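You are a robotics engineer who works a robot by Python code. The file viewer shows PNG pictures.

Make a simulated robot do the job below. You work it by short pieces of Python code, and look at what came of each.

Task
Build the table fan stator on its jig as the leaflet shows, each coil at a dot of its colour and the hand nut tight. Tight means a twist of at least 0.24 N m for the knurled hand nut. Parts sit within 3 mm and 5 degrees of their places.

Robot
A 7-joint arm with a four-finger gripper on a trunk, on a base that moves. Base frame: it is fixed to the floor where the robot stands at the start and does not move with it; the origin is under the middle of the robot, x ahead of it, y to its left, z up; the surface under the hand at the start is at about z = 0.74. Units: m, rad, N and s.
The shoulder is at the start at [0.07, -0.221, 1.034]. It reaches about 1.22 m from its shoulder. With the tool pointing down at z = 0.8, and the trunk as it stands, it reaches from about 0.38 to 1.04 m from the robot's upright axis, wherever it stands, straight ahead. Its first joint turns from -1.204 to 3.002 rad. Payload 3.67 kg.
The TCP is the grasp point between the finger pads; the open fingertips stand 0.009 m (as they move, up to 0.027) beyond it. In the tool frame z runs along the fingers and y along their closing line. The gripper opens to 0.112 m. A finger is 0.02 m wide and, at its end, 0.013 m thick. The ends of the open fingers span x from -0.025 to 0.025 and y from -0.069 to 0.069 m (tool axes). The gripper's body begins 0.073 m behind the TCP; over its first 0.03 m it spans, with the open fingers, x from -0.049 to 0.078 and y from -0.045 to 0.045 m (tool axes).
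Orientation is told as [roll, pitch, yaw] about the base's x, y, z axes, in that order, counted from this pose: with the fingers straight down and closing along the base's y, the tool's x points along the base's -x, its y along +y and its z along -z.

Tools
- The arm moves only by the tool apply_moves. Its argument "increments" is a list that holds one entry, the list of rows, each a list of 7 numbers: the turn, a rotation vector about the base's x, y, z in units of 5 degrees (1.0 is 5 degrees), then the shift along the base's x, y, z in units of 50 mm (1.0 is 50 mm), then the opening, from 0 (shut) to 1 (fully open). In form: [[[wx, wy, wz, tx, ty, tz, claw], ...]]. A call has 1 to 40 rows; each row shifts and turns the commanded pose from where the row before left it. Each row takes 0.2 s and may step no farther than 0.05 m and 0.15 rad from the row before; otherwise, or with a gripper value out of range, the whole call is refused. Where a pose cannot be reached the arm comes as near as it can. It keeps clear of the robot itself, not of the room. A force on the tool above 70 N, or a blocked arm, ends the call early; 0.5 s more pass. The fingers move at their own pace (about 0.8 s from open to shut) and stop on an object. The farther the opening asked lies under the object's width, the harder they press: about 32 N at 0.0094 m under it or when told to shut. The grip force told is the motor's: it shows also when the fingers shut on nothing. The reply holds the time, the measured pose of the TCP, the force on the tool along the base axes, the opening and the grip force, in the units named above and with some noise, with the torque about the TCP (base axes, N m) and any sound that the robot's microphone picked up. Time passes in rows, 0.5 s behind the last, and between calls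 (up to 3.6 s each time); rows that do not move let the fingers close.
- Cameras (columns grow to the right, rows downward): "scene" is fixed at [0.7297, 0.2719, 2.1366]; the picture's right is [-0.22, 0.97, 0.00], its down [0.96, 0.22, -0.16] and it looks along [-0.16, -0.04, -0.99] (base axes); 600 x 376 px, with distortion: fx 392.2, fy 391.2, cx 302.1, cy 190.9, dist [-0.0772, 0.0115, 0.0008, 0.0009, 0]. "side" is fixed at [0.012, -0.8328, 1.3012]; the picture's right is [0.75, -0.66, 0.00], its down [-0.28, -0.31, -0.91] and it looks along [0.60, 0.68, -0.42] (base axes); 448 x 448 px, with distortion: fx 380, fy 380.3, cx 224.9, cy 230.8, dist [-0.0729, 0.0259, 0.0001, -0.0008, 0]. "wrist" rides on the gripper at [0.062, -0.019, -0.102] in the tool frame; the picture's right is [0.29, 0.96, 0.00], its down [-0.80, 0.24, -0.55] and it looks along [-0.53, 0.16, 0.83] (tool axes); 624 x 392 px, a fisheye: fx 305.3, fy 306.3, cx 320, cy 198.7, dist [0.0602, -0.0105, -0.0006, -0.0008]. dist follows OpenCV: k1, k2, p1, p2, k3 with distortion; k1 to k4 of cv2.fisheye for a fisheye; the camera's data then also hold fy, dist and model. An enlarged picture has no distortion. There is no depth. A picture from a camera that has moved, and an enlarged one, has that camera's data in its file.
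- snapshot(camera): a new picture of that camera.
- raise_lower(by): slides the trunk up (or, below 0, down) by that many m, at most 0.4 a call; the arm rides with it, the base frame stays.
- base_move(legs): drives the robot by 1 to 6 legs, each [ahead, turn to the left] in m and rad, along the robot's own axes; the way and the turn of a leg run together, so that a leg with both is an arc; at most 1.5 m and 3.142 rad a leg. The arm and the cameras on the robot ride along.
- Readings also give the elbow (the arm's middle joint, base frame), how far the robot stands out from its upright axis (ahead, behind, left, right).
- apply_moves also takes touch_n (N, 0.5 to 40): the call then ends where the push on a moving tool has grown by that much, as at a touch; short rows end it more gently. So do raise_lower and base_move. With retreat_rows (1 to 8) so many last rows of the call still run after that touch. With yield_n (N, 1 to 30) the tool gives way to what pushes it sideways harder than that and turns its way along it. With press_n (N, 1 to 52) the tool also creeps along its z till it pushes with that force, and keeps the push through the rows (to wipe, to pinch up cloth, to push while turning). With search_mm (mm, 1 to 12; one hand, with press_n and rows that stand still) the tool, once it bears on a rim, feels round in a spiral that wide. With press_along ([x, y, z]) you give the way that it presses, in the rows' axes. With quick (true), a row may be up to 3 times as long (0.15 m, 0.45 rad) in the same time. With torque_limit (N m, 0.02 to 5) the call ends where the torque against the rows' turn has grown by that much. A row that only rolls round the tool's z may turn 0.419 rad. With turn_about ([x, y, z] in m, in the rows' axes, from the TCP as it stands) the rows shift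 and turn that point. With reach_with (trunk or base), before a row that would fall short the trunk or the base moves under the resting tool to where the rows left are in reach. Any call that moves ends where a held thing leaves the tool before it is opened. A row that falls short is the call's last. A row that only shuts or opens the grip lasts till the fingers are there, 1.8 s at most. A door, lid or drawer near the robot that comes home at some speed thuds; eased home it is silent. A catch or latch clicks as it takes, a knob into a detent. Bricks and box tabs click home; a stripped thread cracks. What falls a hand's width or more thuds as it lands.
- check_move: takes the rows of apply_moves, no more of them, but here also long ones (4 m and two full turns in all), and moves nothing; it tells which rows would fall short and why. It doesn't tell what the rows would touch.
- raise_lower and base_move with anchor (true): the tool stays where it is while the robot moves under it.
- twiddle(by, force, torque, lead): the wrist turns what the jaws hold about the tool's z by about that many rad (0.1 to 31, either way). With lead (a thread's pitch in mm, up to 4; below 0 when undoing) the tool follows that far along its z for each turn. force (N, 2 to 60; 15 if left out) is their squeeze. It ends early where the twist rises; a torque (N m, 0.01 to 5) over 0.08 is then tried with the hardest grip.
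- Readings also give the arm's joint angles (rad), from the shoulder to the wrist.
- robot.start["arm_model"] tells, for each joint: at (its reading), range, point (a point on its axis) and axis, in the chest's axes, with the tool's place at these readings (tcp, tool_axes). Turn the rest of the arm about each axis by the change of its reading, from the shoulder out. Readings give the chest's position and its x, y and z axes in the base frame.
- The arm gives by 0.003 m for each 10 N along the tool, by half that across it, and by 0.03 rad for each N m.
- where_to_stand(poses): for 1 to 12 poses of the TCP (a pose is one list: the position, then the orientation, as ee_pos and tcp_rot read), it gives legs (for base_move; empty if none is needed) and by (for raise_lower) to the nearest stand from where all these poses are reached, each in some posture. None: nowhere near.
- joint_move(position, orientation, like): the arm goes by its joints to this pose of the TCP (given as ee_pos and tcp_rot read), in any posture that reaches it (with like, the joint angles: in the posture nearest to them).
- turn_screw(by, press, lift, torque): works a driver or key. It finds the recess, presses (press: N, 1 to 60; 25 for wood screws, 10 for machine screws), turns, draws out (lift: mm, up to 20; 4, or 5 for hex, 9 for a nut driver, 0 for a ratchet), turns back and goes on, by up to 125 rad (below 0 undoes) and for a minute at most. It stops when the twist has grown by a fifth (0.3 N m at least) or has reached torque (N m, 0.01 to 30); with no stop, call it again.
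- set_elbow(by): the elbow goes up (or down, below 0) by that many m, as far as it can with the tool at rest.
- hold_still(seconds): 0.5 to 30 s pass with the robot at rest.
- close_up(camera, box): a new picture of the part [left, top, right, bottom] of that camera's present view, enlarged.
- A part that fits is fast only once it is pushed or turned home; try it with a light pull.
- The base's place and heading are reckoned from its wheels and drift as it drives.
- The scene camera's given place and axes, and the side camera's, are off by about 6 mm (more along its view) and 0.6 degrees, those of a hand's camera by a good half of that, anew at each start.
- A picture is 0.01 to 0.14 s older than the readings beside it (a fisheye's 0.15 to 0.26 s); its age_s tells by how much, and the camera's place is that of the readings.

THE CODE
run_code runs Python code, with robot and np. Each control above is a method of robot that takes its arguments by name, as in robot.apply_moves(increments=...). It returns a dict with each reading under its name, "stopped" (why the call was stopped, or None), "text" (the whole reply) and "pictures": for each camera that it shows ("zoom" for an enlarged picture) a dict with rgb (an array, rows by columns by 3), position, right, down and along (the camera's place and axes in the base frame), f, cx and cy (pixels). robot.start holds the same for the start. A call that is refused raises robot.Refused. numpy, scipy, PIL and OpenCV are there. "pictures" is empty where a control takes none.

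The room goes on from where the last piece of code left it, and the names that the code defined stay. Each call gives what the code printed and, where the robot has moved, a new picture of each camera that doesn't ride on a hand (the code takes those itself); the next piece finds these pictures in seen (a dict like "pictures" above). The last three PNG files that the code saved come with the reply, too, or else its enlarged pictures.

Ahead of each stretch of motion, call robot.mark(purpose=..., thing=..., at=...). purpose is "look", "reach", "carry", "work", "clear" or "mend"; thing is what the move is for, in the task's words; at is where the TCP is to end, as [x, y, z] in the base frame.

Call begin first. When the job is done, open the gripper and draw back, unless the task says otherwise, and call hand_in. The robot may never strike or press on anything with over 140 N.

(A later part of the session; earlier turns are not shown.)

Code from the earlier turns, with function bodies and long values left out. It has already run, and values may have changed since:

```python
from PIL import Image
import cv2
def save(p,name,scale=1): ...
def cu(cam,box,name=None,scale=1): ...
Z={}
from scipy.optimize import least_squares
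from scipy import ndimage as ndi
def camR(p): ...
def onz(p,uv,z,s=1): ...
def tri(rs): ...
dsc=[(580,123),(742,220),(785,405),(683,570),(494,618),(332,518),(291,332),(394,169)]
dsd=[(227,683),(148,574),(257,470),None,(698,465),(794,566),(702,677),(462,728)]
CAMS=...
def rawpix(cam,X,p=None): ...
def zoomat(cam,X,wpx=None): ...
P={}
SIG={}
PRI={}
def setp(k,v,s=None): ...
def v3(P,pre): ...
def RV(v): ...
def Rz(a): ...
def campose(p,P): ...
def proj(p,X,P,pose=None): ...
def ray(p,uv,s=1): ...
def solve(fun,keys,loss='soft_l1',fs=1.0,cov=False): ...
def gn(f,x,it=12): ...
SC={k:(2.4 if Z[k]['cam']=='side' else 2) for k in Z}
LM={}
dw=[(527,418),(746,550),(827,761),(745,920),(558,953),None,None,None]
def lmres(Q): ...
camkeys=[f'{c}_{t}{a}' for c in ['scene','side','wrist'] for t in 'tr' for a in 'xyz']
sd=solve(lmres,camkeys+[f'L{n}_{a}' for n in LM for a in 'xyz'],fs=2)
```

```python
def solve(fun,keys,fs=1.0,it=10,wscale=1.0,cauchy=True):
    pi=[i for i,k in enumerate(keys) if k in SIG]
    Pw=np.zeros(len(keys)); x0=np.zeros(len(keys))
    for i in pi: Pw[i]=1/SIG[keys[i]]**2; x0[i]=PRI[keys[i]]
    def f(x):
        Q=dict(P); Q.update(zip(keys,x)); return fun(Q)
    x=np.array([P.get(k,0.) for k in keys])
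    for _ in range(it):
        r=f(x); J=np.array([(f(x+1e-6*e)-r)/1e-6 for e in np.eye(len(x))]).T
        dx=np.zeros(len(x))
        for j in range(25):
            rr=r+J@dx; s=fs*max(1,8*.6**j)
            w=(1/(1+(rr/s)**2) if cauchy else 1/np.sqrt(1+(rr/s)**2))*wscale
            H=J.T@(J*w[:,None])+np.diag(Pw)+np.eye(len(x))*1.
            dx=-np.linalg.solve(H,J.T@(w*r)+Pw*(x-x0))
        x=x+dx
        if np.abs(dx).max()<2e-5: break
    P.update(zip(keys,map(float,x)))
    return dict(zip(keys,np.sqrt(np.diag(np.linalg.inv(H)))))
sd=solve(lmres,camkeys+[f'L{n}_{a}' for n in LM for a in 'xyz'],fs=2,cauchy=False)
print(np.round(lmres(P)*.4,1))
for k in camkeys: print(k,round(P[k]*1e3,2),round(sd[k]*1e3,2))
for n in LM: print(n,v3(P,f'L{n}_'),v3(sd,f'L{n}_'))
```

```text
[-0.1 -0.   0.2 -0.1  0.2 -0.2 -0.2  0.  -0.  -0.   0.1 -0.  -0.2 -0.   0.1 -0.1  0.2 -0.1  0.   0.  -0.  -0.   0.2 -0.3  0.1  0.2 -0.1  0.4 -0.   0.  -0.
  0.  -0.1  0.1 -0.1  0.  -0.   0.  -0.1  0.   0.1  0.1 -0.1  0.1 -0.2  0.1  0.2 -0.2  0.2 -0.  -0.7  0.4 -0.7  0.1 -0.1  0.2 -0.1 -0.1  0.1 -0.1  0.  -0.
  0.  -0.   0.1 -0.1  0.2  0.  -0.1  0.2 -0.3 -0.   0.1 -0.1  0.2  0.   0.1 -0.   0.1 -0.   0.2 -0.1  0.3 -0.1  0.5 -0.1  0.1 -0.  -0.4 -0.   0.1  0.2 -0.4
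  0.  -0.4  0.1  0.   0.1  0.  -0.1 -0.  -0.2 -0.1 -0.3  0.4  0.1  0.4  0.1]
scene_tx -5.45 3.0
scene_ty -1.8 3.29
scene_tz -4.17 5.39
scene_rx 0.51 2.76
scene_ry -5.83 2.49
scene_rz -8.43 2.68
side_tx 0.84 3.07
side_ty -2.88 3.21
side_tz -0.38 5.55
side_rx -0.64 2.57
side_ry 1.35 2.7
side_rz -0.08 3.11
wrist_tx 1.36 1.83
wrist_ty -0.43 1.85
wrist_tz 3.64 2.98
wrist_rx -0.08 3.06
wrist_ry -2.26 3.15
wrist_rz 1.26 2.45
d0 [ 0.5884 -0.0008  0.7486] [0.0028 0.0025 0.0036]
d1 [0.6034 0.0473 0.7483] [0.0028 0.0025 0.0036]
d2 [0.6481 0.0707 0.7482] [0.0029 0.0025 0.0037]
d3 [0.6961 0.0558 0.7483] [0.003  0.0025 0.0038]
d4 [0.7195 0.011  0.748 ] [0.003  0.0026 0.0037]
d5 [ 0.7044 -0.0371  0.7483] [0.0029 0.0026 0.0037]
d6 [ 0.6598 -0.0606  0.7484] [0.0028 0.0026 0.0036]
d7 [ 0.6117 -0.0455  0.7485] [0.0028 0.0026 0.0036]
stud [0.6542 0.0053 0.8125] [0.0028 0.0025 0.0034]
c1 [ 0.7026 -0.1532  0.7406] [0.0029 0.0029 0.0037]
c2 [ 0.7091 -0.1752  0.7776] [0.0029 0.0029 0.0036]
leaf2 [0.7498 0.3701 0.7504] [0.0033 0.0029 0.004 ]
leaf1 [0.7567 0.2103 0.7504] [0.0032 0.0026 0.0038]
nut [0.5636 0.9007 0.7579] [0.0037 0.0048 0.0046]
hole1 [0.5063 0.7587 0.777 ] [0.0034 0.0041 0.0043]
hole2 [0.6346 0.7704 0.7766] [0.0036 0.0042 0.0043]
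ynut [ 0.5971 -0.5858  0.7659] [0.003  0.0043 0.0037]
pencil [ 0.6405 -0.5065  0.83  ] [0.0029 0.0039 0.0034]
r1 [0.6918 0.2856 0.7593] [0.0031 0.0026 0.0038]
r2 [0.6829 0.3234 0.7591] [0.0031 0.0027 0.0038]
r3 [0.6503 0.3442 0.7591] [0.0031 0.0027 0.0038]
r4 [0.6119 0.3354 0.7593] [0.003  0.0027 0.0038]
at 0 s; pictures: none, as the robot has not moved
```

```python
def seg(a,b,n,m=.12):
    a=np.array(a,float);b=np.array(b,float);t=np.linspace(m,1-m,n)[:,None]
    return np.c_[a+t*(b-a),np.tile((b-a)/np.linalg.norm(b-a),(n,1))]
def circ(c,r,n):
    t=np.arange(n)*2*np.pi/n
    return np.c_[c[0]+r*np.cos(t),c[1]+r*np.sin(t),np.full(n,c[2]),-np.sin(t),np.cos(t),np.zeros(n)]
def rot8(E,n=8): return np.vstack([np.c_[E[:,:3]@R8[n][i].T,E[:,3:]@R8[n][i].T] for i in range(n)])
R8={n:[Rz(2*np.pi*i/n) for i in range(n)] for n in (2,4,6,8)}
def boxc(lo,hi,R=np.eye(3)): return (np.vstack([np.eye(3),-np.eye(3)])@R.T,np.r_[hi,-np.array(lo)])
def prismc(ap,z0,z1,n):
    t=np.arange(n)*2*np.pi/n
    return (np.vstack([np.c_[np.cos(t),np.sin(t),0*t],[0,0,1],[0,0,-1]]),np.r_[np.full(n,ap),z1,-z0])
T8=np.tan(np.pi/8)
def m_jig(P,occ=False):
    a,h=P['j_ap'],P['j_h']
    if occ: return [prismc(a,0,h,8),prismc(P['j_rc'],0,P['j_hc'],32),prismc(.004,0,.064,12)]
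    E=[rot8(circ([P['j_rd'],0,0],P['j_rr'],14)),rot8(seg([a,-a*T8,h],[a,a*T8,h],8)),rot8(seg([a,a*T8,P['j_hc']],[a,a*T8,h],4,.3)),circ([0,0,P['j_hc']],P['j_rc'],48)]
    return np.vstack(E)
def m_dots(P,occ=False):
    if occ: return m_jig(P,True)
    return rot8(circ([P['j_rd'],0,0],P['j_rr'],20))
def m_star(P,occ=False):
    ai,ah,rt,w,h=P['s_ai'],P['s_ah'],P['s_rt'],P['s_w']/2,P['s_h']
    if occ: return [boxc([ai,-ah*T8,0],[ah,ah*T8,h],R) for R in R8[8]]+[boxc([ai,-w,0],[rt,w,h],R) for R in R8[8]]
    E=[seg([ai,-ai*T8,h],[ai,ai*T8,h],6),seg([ah,w,h],[rt,w,h],4,.2),seg([ah,-w,h],[rt,-w,h],4,.2),seg([rt,-w,h],[rt,w,h],3,.25),
       seg([ah,w,h],[ah,ah*T8,h],2,.35),seg([ah,-w,h],[ah,-ah*T8,h],2,.35),seg([rt,w,0],[rt,w,h],3,.25),seg([rt,-w,0],[rt,-w,h],3,.25),seg([rt,-w,0],[rt,w,0],2,.3),seg([ai,-ai*T8,0],[ai,ai*T8,0],3,.25)]
    return rot8(np.vstack(E))
def m_ring(P,occ=False):
    ai,ro,h=P['r_ai'],P['r_ro'],P['r_h']
    if occ:
        t=np.linspace(-np.pi/8,np.pi/8,7); s,c=np.sin(np.pi/8),np.cos(np.pi/8)
        N=np.vstack([np.c_[np.cos(t),np.sin(t),0*t],[-1,0,0],[-s,c,0],[-s,-c,0],[0,0,1],[0,0,-1]]); d=np.r_[np.full(7,ro),-ai,.001,.001,h,0]
        return [(N@R.T,d) for R in R8[8]]
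    return np.vstack([rot8(np.vstack([seg([ai,-ai*T8,h],[ai,ai*T8,h],10),seg([ai,-ai*T8,0],[ai,ai*T8,0],5)])),circ([0,0,h],ro,80),circ([0,0,0],ro,40)])
def m_coil(P,occ=False):
    # x along the window's axis, y across, z up from the bottom
    t,w,h,f,ww,wh,e=P['c_t']/2,P['c_w']/2,P['c_h'],P['c_f'],P['c_ww']/2,P['c_wh']/2,.0008
    if occ:
        o=[]
        for x0,x1,k in [(-t,-t+f,0),(t-f,t,0),(-t,t,e)]:
            o+=[boxc([x0,ww,k],[x1,w-k,h-k]),boxc([x0,-w+k,k],[x1,-ww,h-k]),boxc([x0,-w+k,k],[x1,w-k,h/2-wh]),boxc([x0,-w+k,h/2+wh],[x1,w-k,h-k])]
        return o
    E=[seg([t,-w,h],[t,w,h],8),seg([t,-w,0],[t,w,0],6),seg([t,w,0],[t,w,h],10),seg([t,-w,0],[t,-w,h],10),
       seg([t,ww,h/2-wh],[t,ww,h/2+wh],6),seg([t,-ww,h/2-wh],[t,-ww,h/2+wh],6),seg([t,-ww,h/2+wh],[t,ww,h/2+wh],4,.25),seg([t,-ww,h/2-wh],[t,ww,h/2-wh],4,.25)]
    return rot8(np.vstack(E),2)
OBJ={}
def addobj(n,m,x,y,a,z=0,base='tz'):
    OBJ[n]=(m,base); P.update({n+'_x':x,n+'_y':y,n+'_z':z,n+'_a':a,n+'_rx':0.,n+'_ry':0.})
def opose(n,P):
    b=OBJ[n][1]
    R=Rz(P[n+'_a'])
    if P[n+'_rx'] or P[n+'_ry']: R=R@RV([P[n+'_rx'],P[n+'_ry'],0])
    return np.array([P[n+'_x'],P[n+'_y'],P[n+'_z']+(P[b] if b else 0)]),R
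def oedges(n,P):
    o,R=opose(n,P); E=OBJ[n][0](P); return E[:,:3]@R.T+o,E[:,3:]@R.T
def hidden(X,c,names,P,shr=.00015):
    hid=np.zeros(len(X),bool)
    for n in names:
        o,R=opose(n,P); Xl=(X-o)@R; D=(c-o)@R-Xl
        for N,d in OBJ[n][0](P,True):
            num=(d-shr)[None]-Xl@N.T; den=D@N.T
            with np.errstate(all='ignore'): t=num/den
            t0=np.max(np.where(den<0,t,-np.inf),1).clip(0); t1=np.min(np.where(den>0,t,np.inf),1).clip(None,1)
            hid|=(t1>t0)&~np.any((den==0)&(num<0),1)
    return hid
def measure(p,n,rng,occ=None,thr=4.,sig=.7):
    X,T=oedges(n,P); pose=campose(p,P)
    uv=proj(p,X,P,pose); tt=proj(p,X+T*1e-4,P,pose)-uv
    L=np.linalg.norm(tt,axis=1); nn=np.c_[-tt[:,1],tt[:,0]]/(L[:,None]+1e-12)
    H,W=p['rgb'].shape[:2]; dep=(X-pose[0])@pose[1][:,2]
    ok=(dep>.01)&(uv[:,0]>4)&(uv[:,0]<W-5)&(uv[:,1]>4)&(uv[:,1]<H-5)&(L>.25*1e-4*p['f']/np.abs(dep))&~hidden(X,pose[0],occ or [n],P)
    if 'mask' in p:
        ok&=~p['mask'][uv[:,1].round().clip(0,H-1).astype(int),uv[:,0].round().clip(0,W-1).astype(int)]
    idx=np.where(ok)[0]
    if len(idx)==0: return idx,np.zeros((0,2)),np.zeros((0,2))
    if '_im' not in p: p['_im']=cv2.GaussianBlur(p['rgb'].astype(np.float32),(0,0),sig)
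    s=np.arange(-rng-.75,rng+.76,.25); G=uv[idx,None,:]+s[None,:,None]*nn[idx,None,:]
    pr=0
    for k in (-1.5,0,1.5):
        Gk=G+k*(tt/(L[:,None]+1e-12))[idx,None,:]
        pr=pr+np.stack([ndi.map_coordinates(p['_im'][...,c],[Gk[...,1],Gk[...,0]],order=1,mode='nearest') for c in range(3)],-1)/3
    g=np.linalg.norm(pr[:,4:]-pr[:,:-4],axis=2); s=s[2:-2]
    g=ndi.gaussian_filter1d(g,1.2,axis=1,mode='nearest')
    pk=np.zeros_like(g,bool); pk[:,1:-1]=(g[:,1:-1]>=g[:,:-2])&(g[:,1:-1]>g[:,2:])
    sc=np.where(pk&(g>thr),np.sqrt(g)*np.exp(-.5*(s/(rng*.9))**2)[None],0)
    j=sc.argmax(1); good=sc.max(1)>0; j=j.clip(1,len(s)-2); ar=np.arange(len(j))
    a,b,c=g[ar,j-1],g[ar,j],g[ar,j+1]; off=s[j]+.25*np.clip(.5*(a-c)/(a-2*b+c-1e-9),-1,1)
    return idx[good],(uv[idx]+off[:,None]*nn[idx])[good],nn[idx][good]
def mkres(M,spx=.5):
    def res(Q):
        Xs={};ps={};out=[]
        for p,n,idx,m,nn in M:
            if n not in Xs: Xs[n]=oedges(n,Q)[0]
            if id(p) not in ps: ps[id(p)]=campose(p,Q)
            out.append(((proj(p,Xs[n][idx],Q,ps[id(p)])-m)*nn).sum(1)/spx)
        return np.concatenate(out)
    return res
def fit(pairs,keys,rngs=(5,3,2,1.5),extra=None,verbose=True,wscale=.3):
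    for rng in rngs:
        M=[]
        for pr in pairs:
            p,n=pr[:2]; idx,m,nn=measure(p,n,rng,pr[2] if len(pr)>2 else None)
            if len(idx): M.append((p,n,idx,m,nn))
        res=mkres(M); f=res if extra is None else (lambda Q:np.r_[res(Q),extra(Q)])
        sd=solve(f,keys,fs=max(1,rng/2),it=3,wscale=wscale)
    r=res(P)*.5
    if verbose: print('n',len(r),'med px',round(float(np.median(np.abs(r))),2),' '.join(f'{k}={P[k]*1e3:.2f}±{sd[k]*1e3:.2f}' for k in keys if not k.startswith('L')))
    return M
def overlay(p,names,s=3,pad=25,occ=None,size=None):
    pose=campose(p,P); U=[]
    for n in names:
        X,T=oedges(n,P); U.append(proj(p,X,P)[~hidden(X,pose[0],occ or names,P)])
    U=np.vstack(U); H,W=p['rgb'].shape[:2]
    x0,y0=np.clip(U.min(0)-pad,0,[W-20,H-20]).astype(int); x1,y1=np.clip(U.max(0)+pad,20,[W,H]).astype(int)
    if size: s=size/max(x1-x0,y1-y0)
    im=cv2.resize(p['rgb'][y0:y1,x0:x1],None,fx=s,fy=s,interpolation=cv2.INTER_CUBIC)
    for u,v in U: cv2.circle(im,(int(((u-x0+.5)*s-.5)*16),int(((v-y0+.5)*s-.5)*16)),20,(0,255,0),-1,cv2.LINE_AA,4)
    return im
def sheet(ims,name,cols=3):
    h=max(i.shape[0] for i in ims); w=max(i.shape[1] for i in ims); rows=-(-len(ims)//cols)
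    S=np.zeros((rows*h,min(cols,len(ims))*w,3),np.uint8)
    for k,i in enumerate(ims): S[k//cols*h:k//cols*h+i.shape[0],k%cols*w:k%cols*w+i.shape[1]]=i
    Image.fromarray(S).save(name)
P.update(tz=.7404,j_ap=.0272,j_h=.0305,j_rc=.030,j_hc=.012,j_rd=.0658,j_rr=.006,s_ai=.0278,s_ah=.0312,s_rt=.046,s_w=.0085,s_h=.019,r_ai=.0466,r_ro=.058,r_h=.019,c_t=.0145,c_w=.0235,c_h=.037,c_f=.0012,c_ww=.0092,c_wh=.020)
addobj('jig',m_jig,.654,.0051,np.arctan2(.0118,.1311),.008)
tips=[onz(Z['sc_star'],uv,.7594,2) for uv in [(707,62),(620,349)]]
c=(tips[0]+tips[1])/2; d=tips[1]-tips[0]; print(c,np.linalg.norm(d))
addobj('star',m_star,c[0],c[1],np.arctan2(d[1],d[0]))
c=onz(Z['sc_ring'],(603,234),.7592,2); d=onz(Z['sc_ring'],(602,373),.7592,2)-c
addobj('ring',m_ring,c[0],c[1],np.arctan2(d[1],d[0]))
def initcoil(n,p,c1,c2,ctr,s=2):
    a,b,c=[onz(p,uv,P['tz']+.037,s) for uv in (c1,c2,ctr)]; d=b-a
    addobj(n,m_coil,c[0],c[1],(np.arctan2(d[1],d[0])+np.pi)%np.pi-np.pi/2)
initcoil('R1',Z['sc_star'],(758,631),(800,695),(799,650))
initcoil('R2',Z['sc_star'],(585,511),(660,510),(622,534))
initcoil('R3',Z['sc_star'],(406,491),(389,566),(421,533))
initcoil('R4',Z['sc_ring'],(490,623),(536,677),(530,634))
initcoil('B2',Z['sc_left'],(924,287),(988,341),(976,291))
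initcoil('B3',Z['sc_left'],(310,313),(391,277),(360,320))
initcoil('B4',Z['sc_far'],(524,581),(569,661),(521,633))
pairs=[(Z[k],'jig') for k in ['sc_jig','side_jig','w0_jig']]+[(Z[k],'star') for k in ['sc_star','side_star']]+[(Z[k],'ring') for k in ['sc_ring','side_ring','w0_ring']]
sheet([overlay(p,[n],size=480) for p,n in pairs],'a.png')
cp=[(Z[k],n) for n in ['R1','R2','R3'] for k in ['sc_star','side_star']]+[(Z[k],'R4') for k in ['sc_ring','side_ring','w0_ring']]+[(Z[k],n) for n in ['B2','B3'] for k in ['sc_left','side_right']]+[(Z[k],'B4') for k in ['sc_far','side_far']]
sheet([overlay(p,[n],size=280,pad=10) for p,n in cp],'b.png',5)
Z['sc_B1']=zoomat('scene',[.8,-.26,.76]); save(Z['sc_B1'],'c.png',2)
```

```text
[ 0.6101 -0.1838  0.7594] 0.09416727376131413
at 0 s; pictures: a.png, b.png, c.png
```

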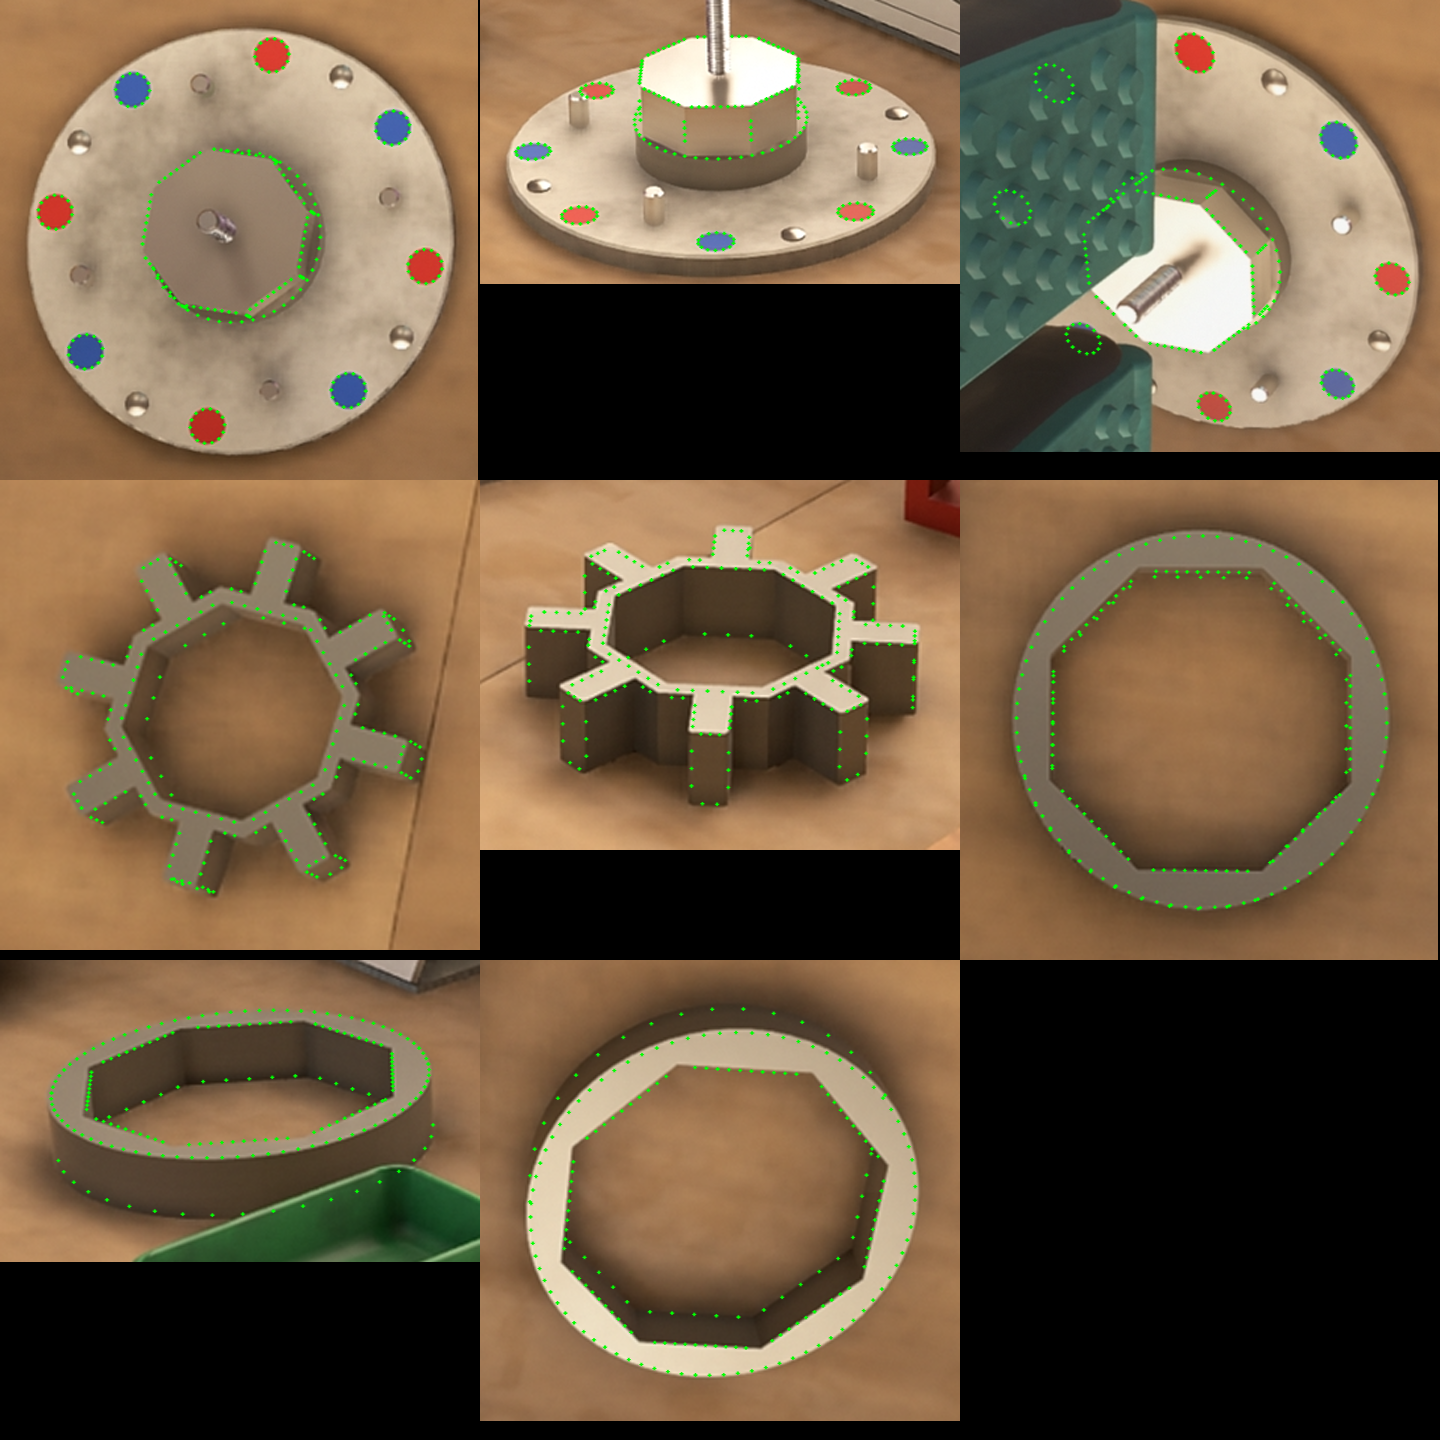

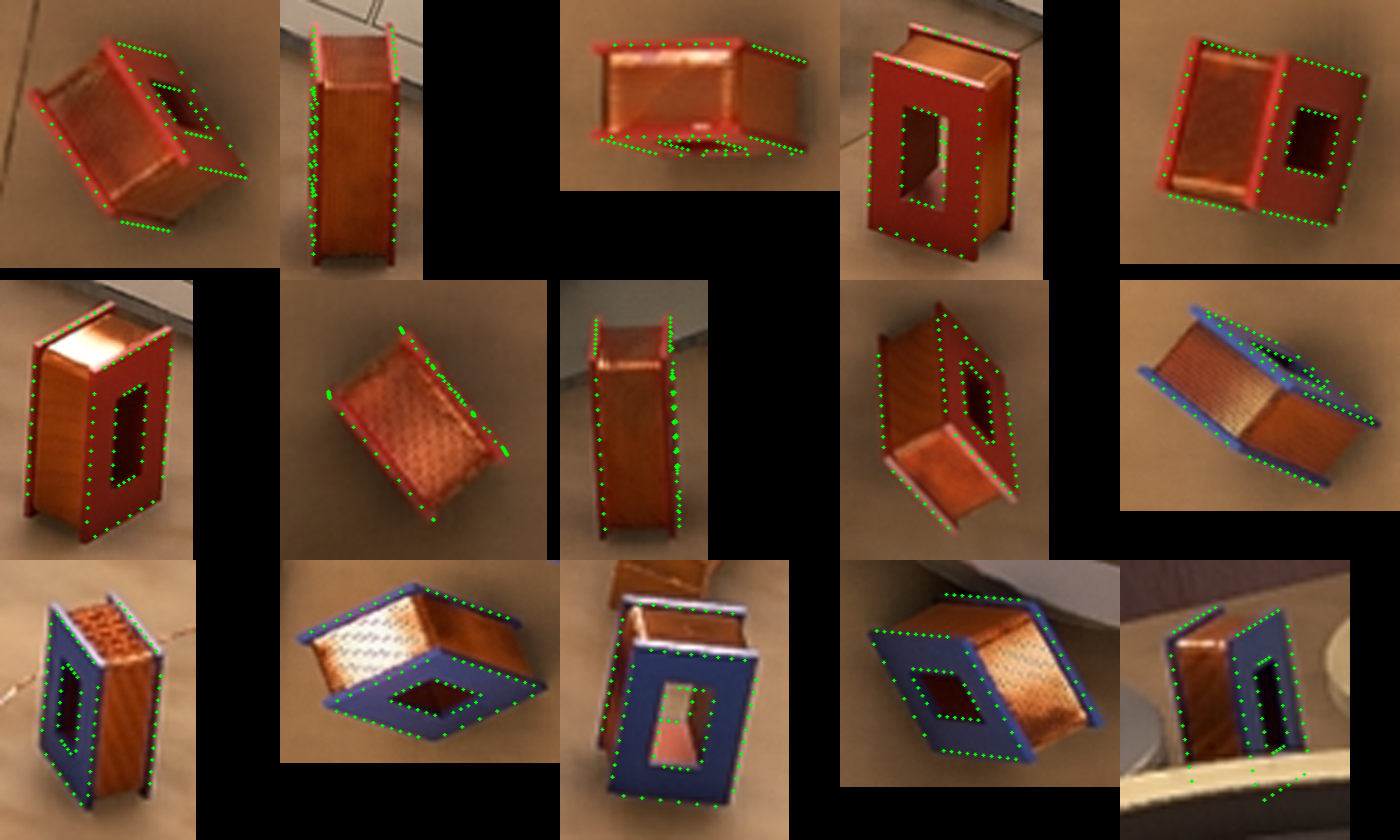

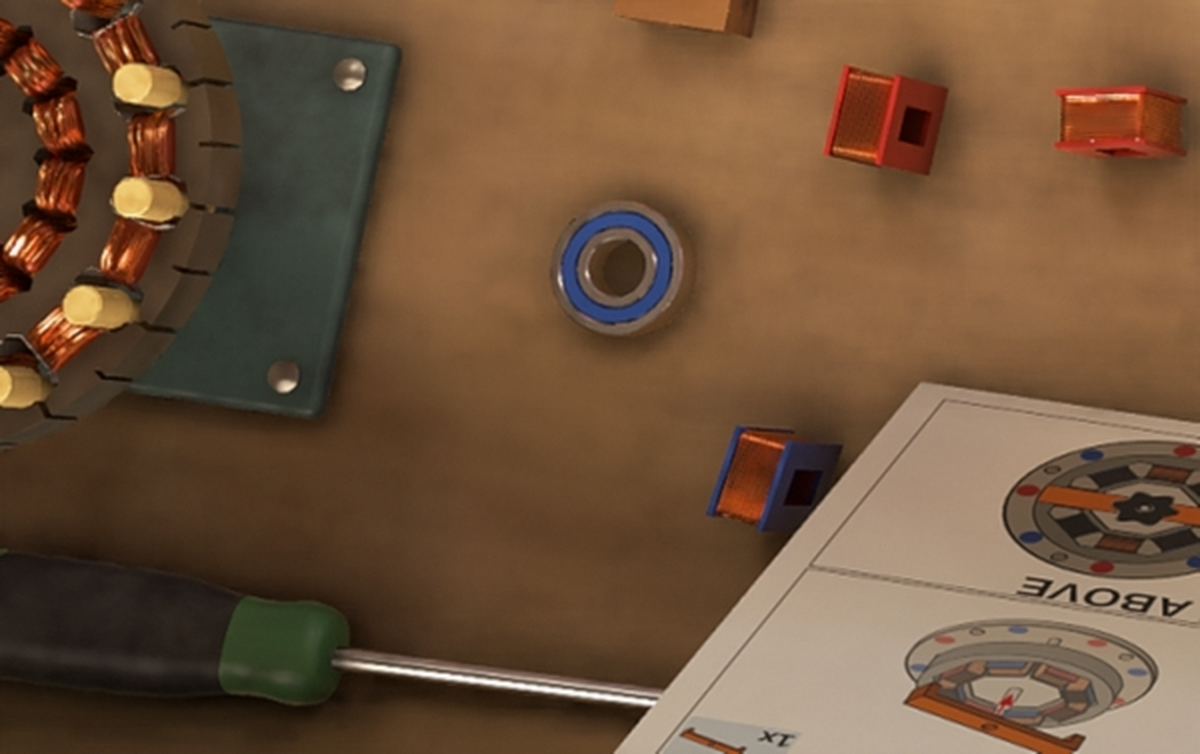

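```python
import time
initcoil('B1',Z['sc_B1'],(737,427),(707,514),(751,477))
def fingermask(p):
    hsv=cv2.cvtColor(p['rgb'],cv2.COLOR_RGB2HSV)
    m=((hsv[...,0]>65)&(hsv[...,0]<100)&(hsv[...,1]>50)).astype(np.uint8)
    m=cv2.morphologyEx(m,cv2.MORPH_OPEN,np.ones((3,3)))
    p['mask']=cv2.dilate(m,np.ones((9,9)))>0
for k in ['w0_jig','w0_ring']: fingermask(Z[k])
Z['side_B1']=zoomat('side',[.8,-.26,.76]);Z['side_B2']=zoomat('side',[P['B2_x'],P['B2_y'],.76]);Z['side_B3']=zoomat('side',[.70,-.535,.76])
cp=[(p,n) for p,n in cp if p is not Z['side_right']]+[(Z['sc_B1'],'B1'),(Z['side_B1'],'B1'),(Z['side_B2'],'B2'),(Z['side_B3'],'B3')]
coils=['R1','R2','R3','R4','B1','B2','B3','B4']
t0=time.time()
dims=[k for k in P if k[:2] in('j_','s_','r_','c_') and k!='c_f']
okeys=[f'{n}_{a}' for n in ['jig','star','ring']+coils for a in 'xya']+['jig_z','tz']
lkeys=[f'L{n}_{a}' for n in LM for a in 'xyz']
M0=fit(pairs+cp,dims+okeys+camkeys+lkeys,rngs=(4,2.5,1.5),extra=lmres)
print(time.time()-t0)
sheet([overlay(p,[n],size=480) for p,n in pairs],'a.png')
sheet([overlay(p,[n],size=280,pad=10) for p,n in cp],'b.png',6)
save(Z['side_B3'],'c.png',2.4)
```

```text
n 2651 med px 0.11 j_ap=26.62±0.14 j_h=30.52±0.18 j_rc=29.90±0.16 j_hc=11.62±0.17 j_rd=65.81±0.32 j_rr=6.15±0.04 s_ai=26.74±0.14 s_ah=31.04±0.17 s_rt=46.88±0.24 s_w=9.12±0.11 s_h=20.03±0.14 r_ai=47.08±0.24 r_ro=58.89±0.29 r_h=19.99±0.15 c_t=15.01±0.09 c_w=23.50±0.14 c_h=37.76±0.21 c_ww=9.36±0.11 c_wh=20.32±0.19 jig_x=656.23±2.31 jig_y=5.38±1.97 jig_a=89.73±2.58 star_x=612.52±2.24 star_y=-183.26±2.33 star_a=-20.90±2.77 ring_x=643.59±2.45 ring_y=293.60±2.13 ring_a=226.52±4.87 R1_x=736.10±2.48 R1_y=-99.72±2.23 R1_a=-717.43±7.92 R2_x=715.02±2.43 R2_y=-161.83±2.36 R2_a=275.32±8.28 R3_x=728.80±2.48 R3_y=-221.67±2.55 R3_a=-1510.80±8.38 R4_x=778.24±2.81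 R4_y=300.06±2.25 R4_a=-653.82±8.02 B1_x=824.34±2.74 B1_y=-223.26±2.66 B1_a=1531.61±8.76 B2_x=620.75±2.37 B2_y=-389.57±3.04 B2_a=-421.56±5.61 B3_x=666.57±2.59 B3_y=-547.37±3.72 B3_a=674.23±7.06 B4_x=644.31±3.30 B4_y=887.79±4.34 B4_a=-888.66±12.59 jig_z=8.40±0.11 tz=741.72±3.45 scene_tx=-4.65±2.19 scene_ty=-0.98±2.70 scene_tz=-4.57±5.31 scene_rx=-0.42±1.42 scene_ry=-6.69±0.90 scene_rz=-8.26±2.45 side_tx=0.57±2.97 side_ty=-3.14±2.72 side_tz=-0.12±5.31 side_rx=1.25±0.46 side_ry=2.91±2.27 side_rz=-0.75±1.12 wrist_tx=1.10±1.73 wrist_ty=-0.64±1.75 wrist_tz=3.30±2.83 wrist_rx=-6.14±1.50 wrist_ry=-2.80±1.91 wrist_rz=0.41±2.09
5.828533887863159
at 0 s; pictures: a.png, b.png, c.png
```

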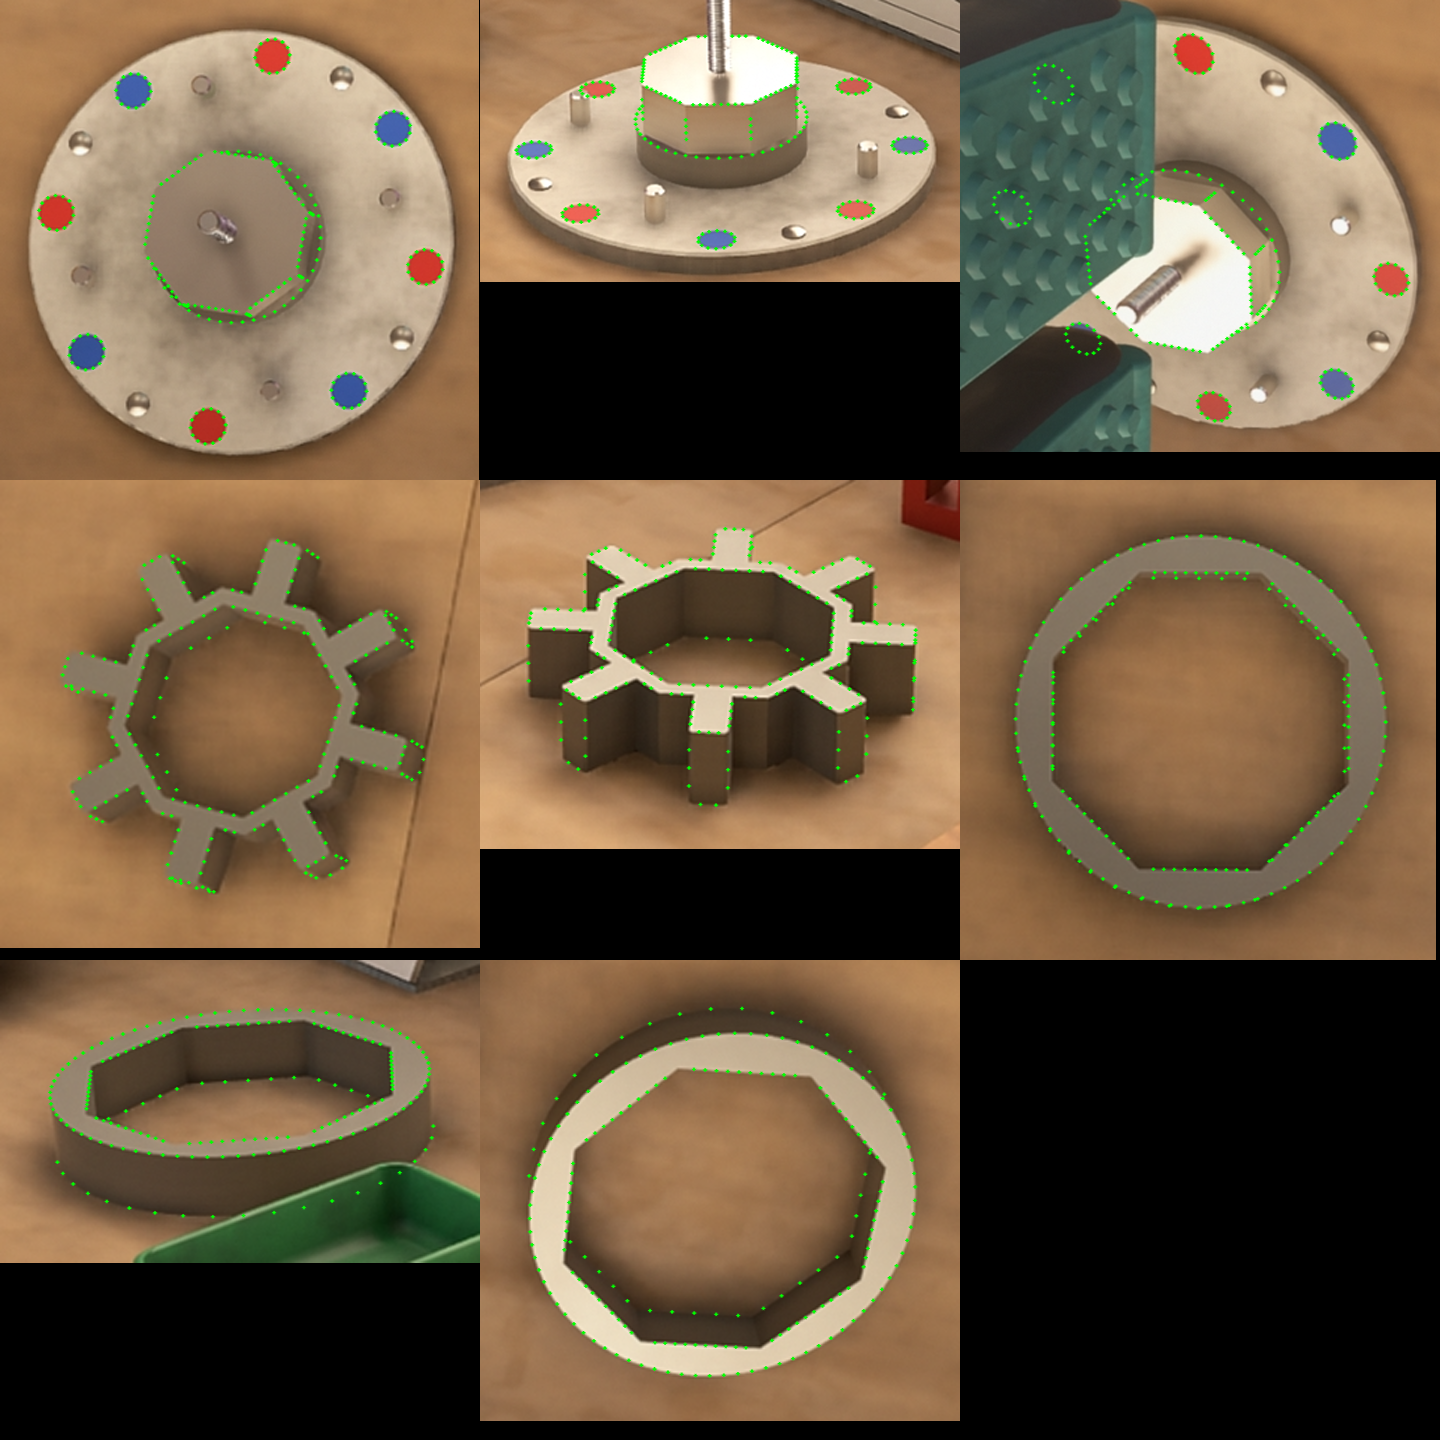

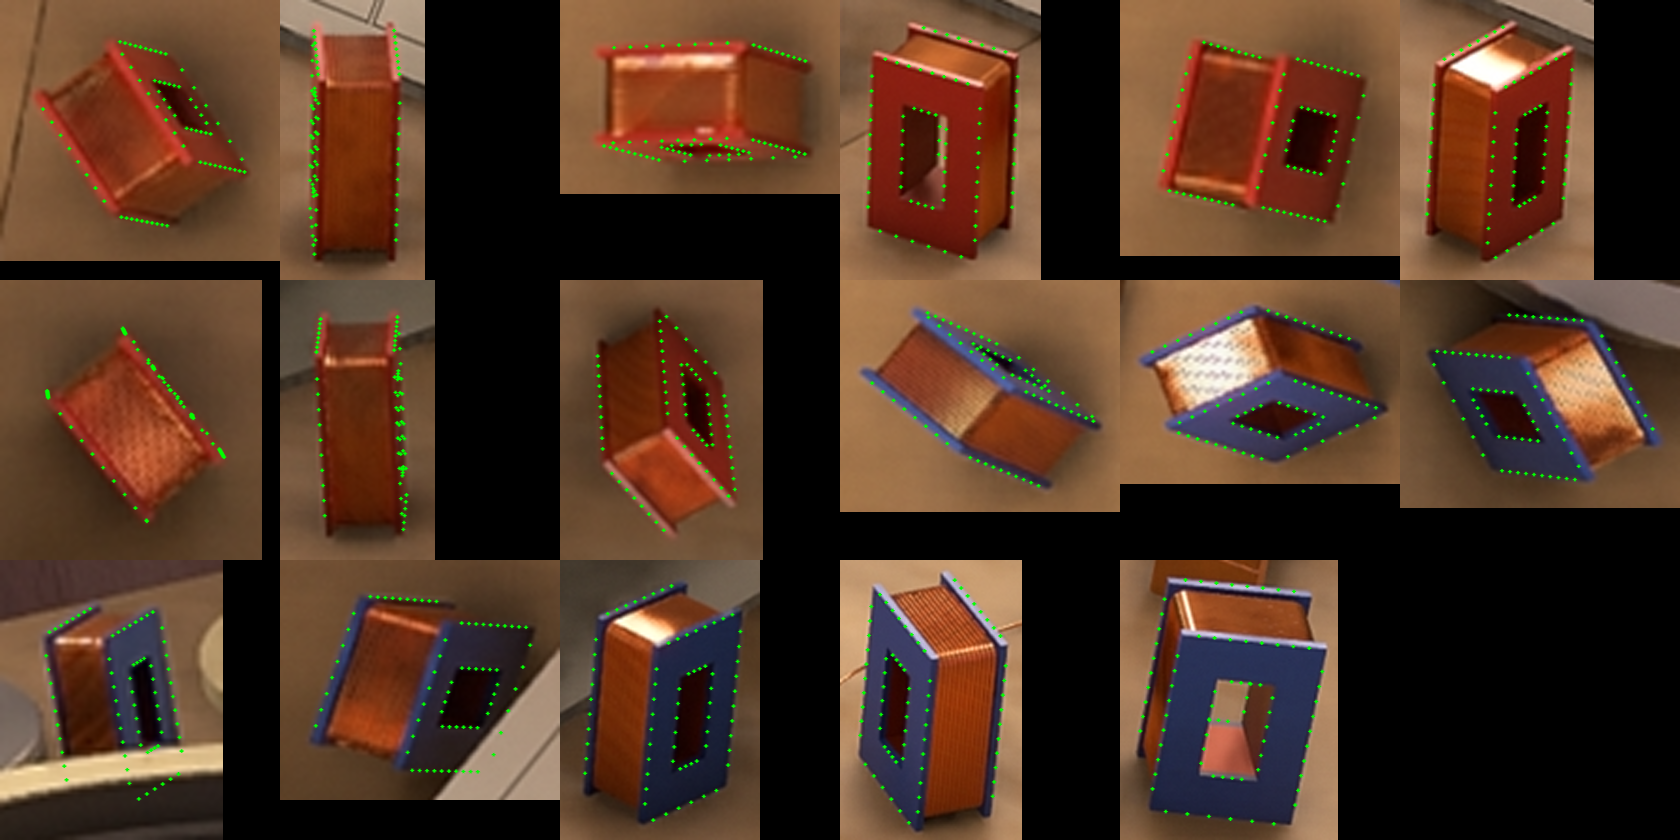

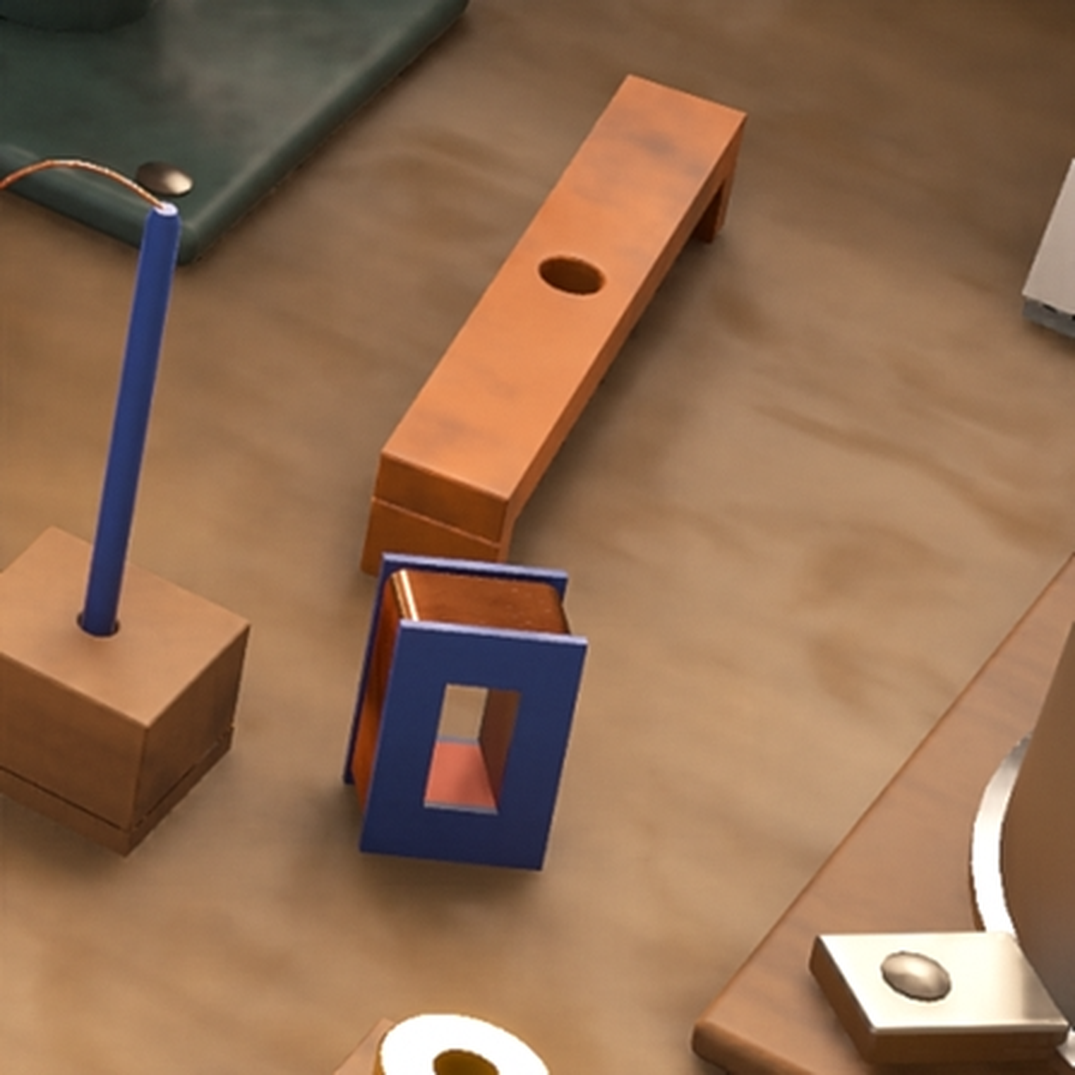

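```python
Z['side_obs']=cu('side',[268,200,448,400],'a.png',2.4); Z['side_obs']['cam']='side'
Z['sc_obs']=cu('scene',[0,155,180,275],'b.png',2); Z['sc_obs']['cam']='scene'
Z['side_leaf']=cu('side',[100,90,330,300],'c.png',2.4); Z['side_leaf']['cam']='side'
```

```text
at 0 s; pictures: a.png, b.png, c.png
```

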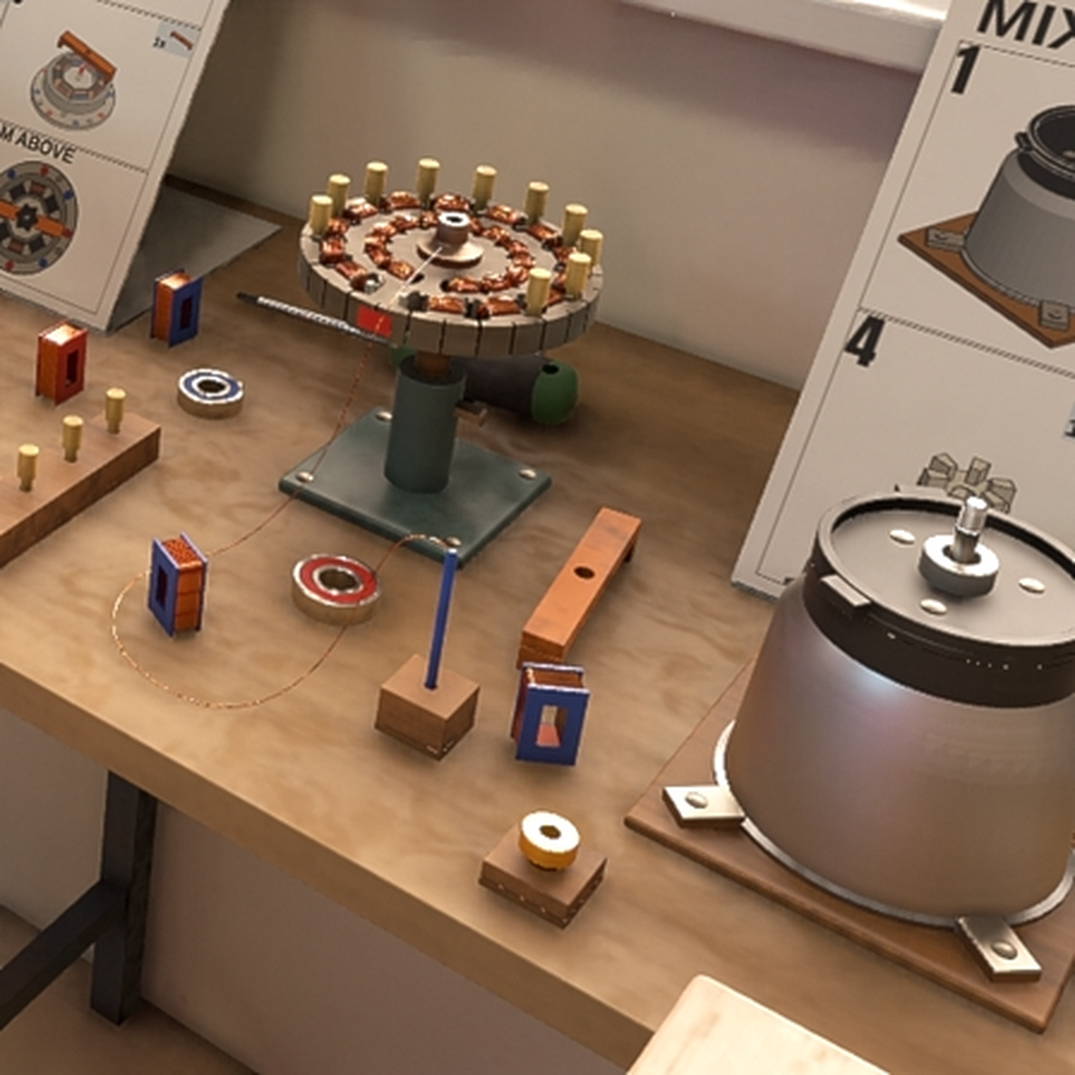

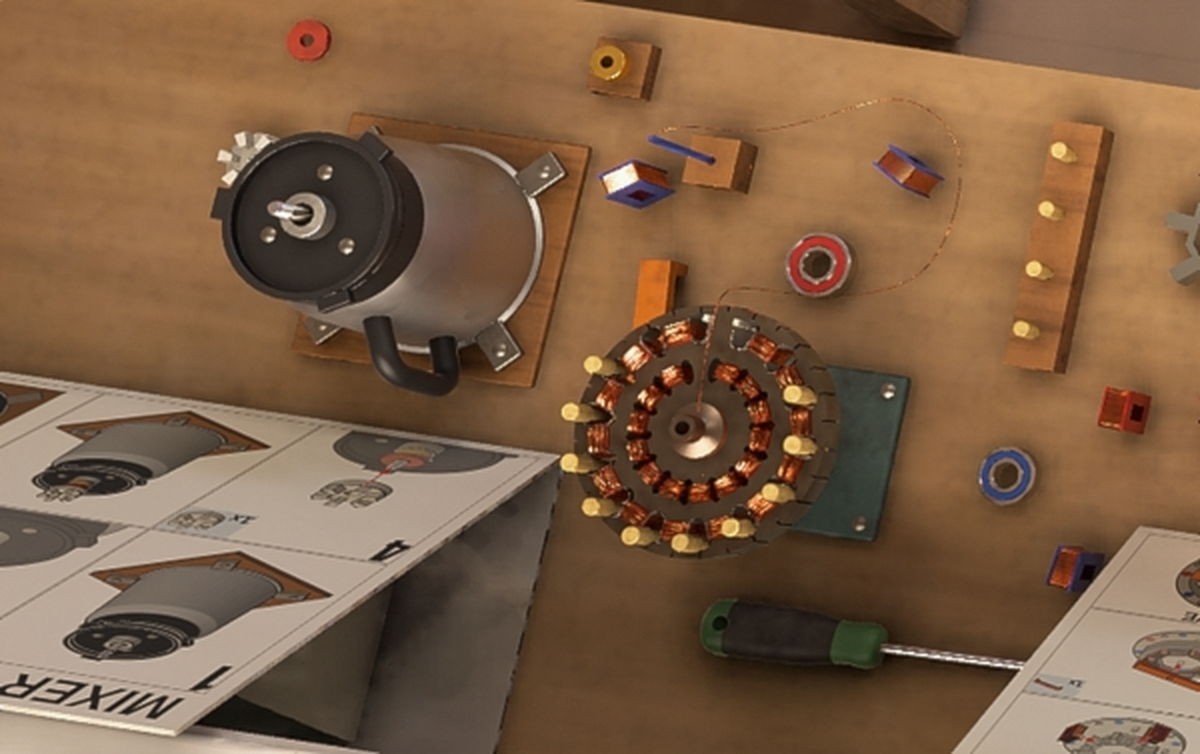

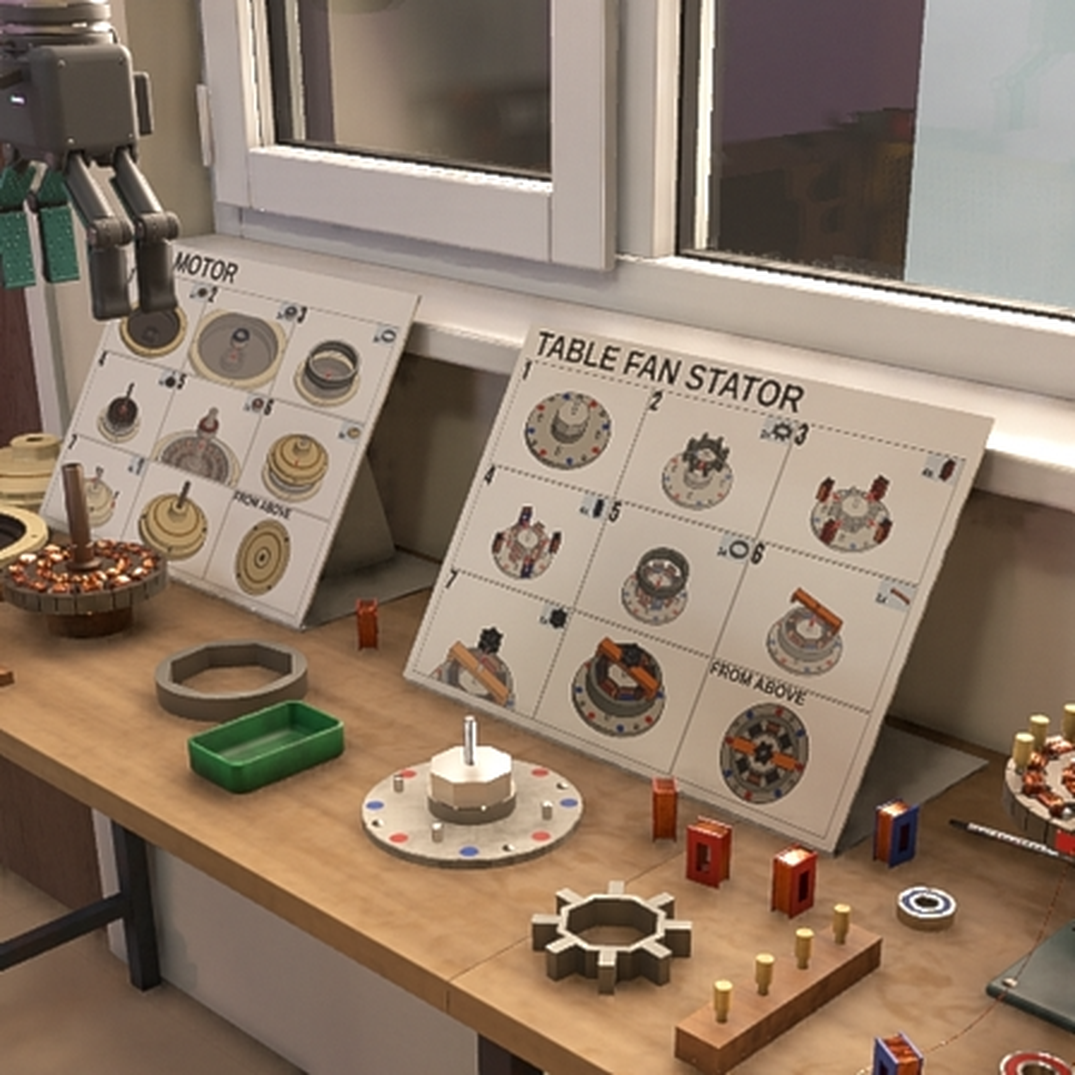

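```python
Z['sc_leaf']=cu('scene',[110,210,380,376],'a.png',2); Z['sc_leaf']['cam']='scene'
Z['sc_grip']=cu('scene',[245,130,340,190],'b.png',2); Z['sc_grip']['cam']='scene'
save(robot.start['pictures']['scene'],'c.png',2)
```

```text
at 0 s; pictures: a.png, b.png, c.png
```

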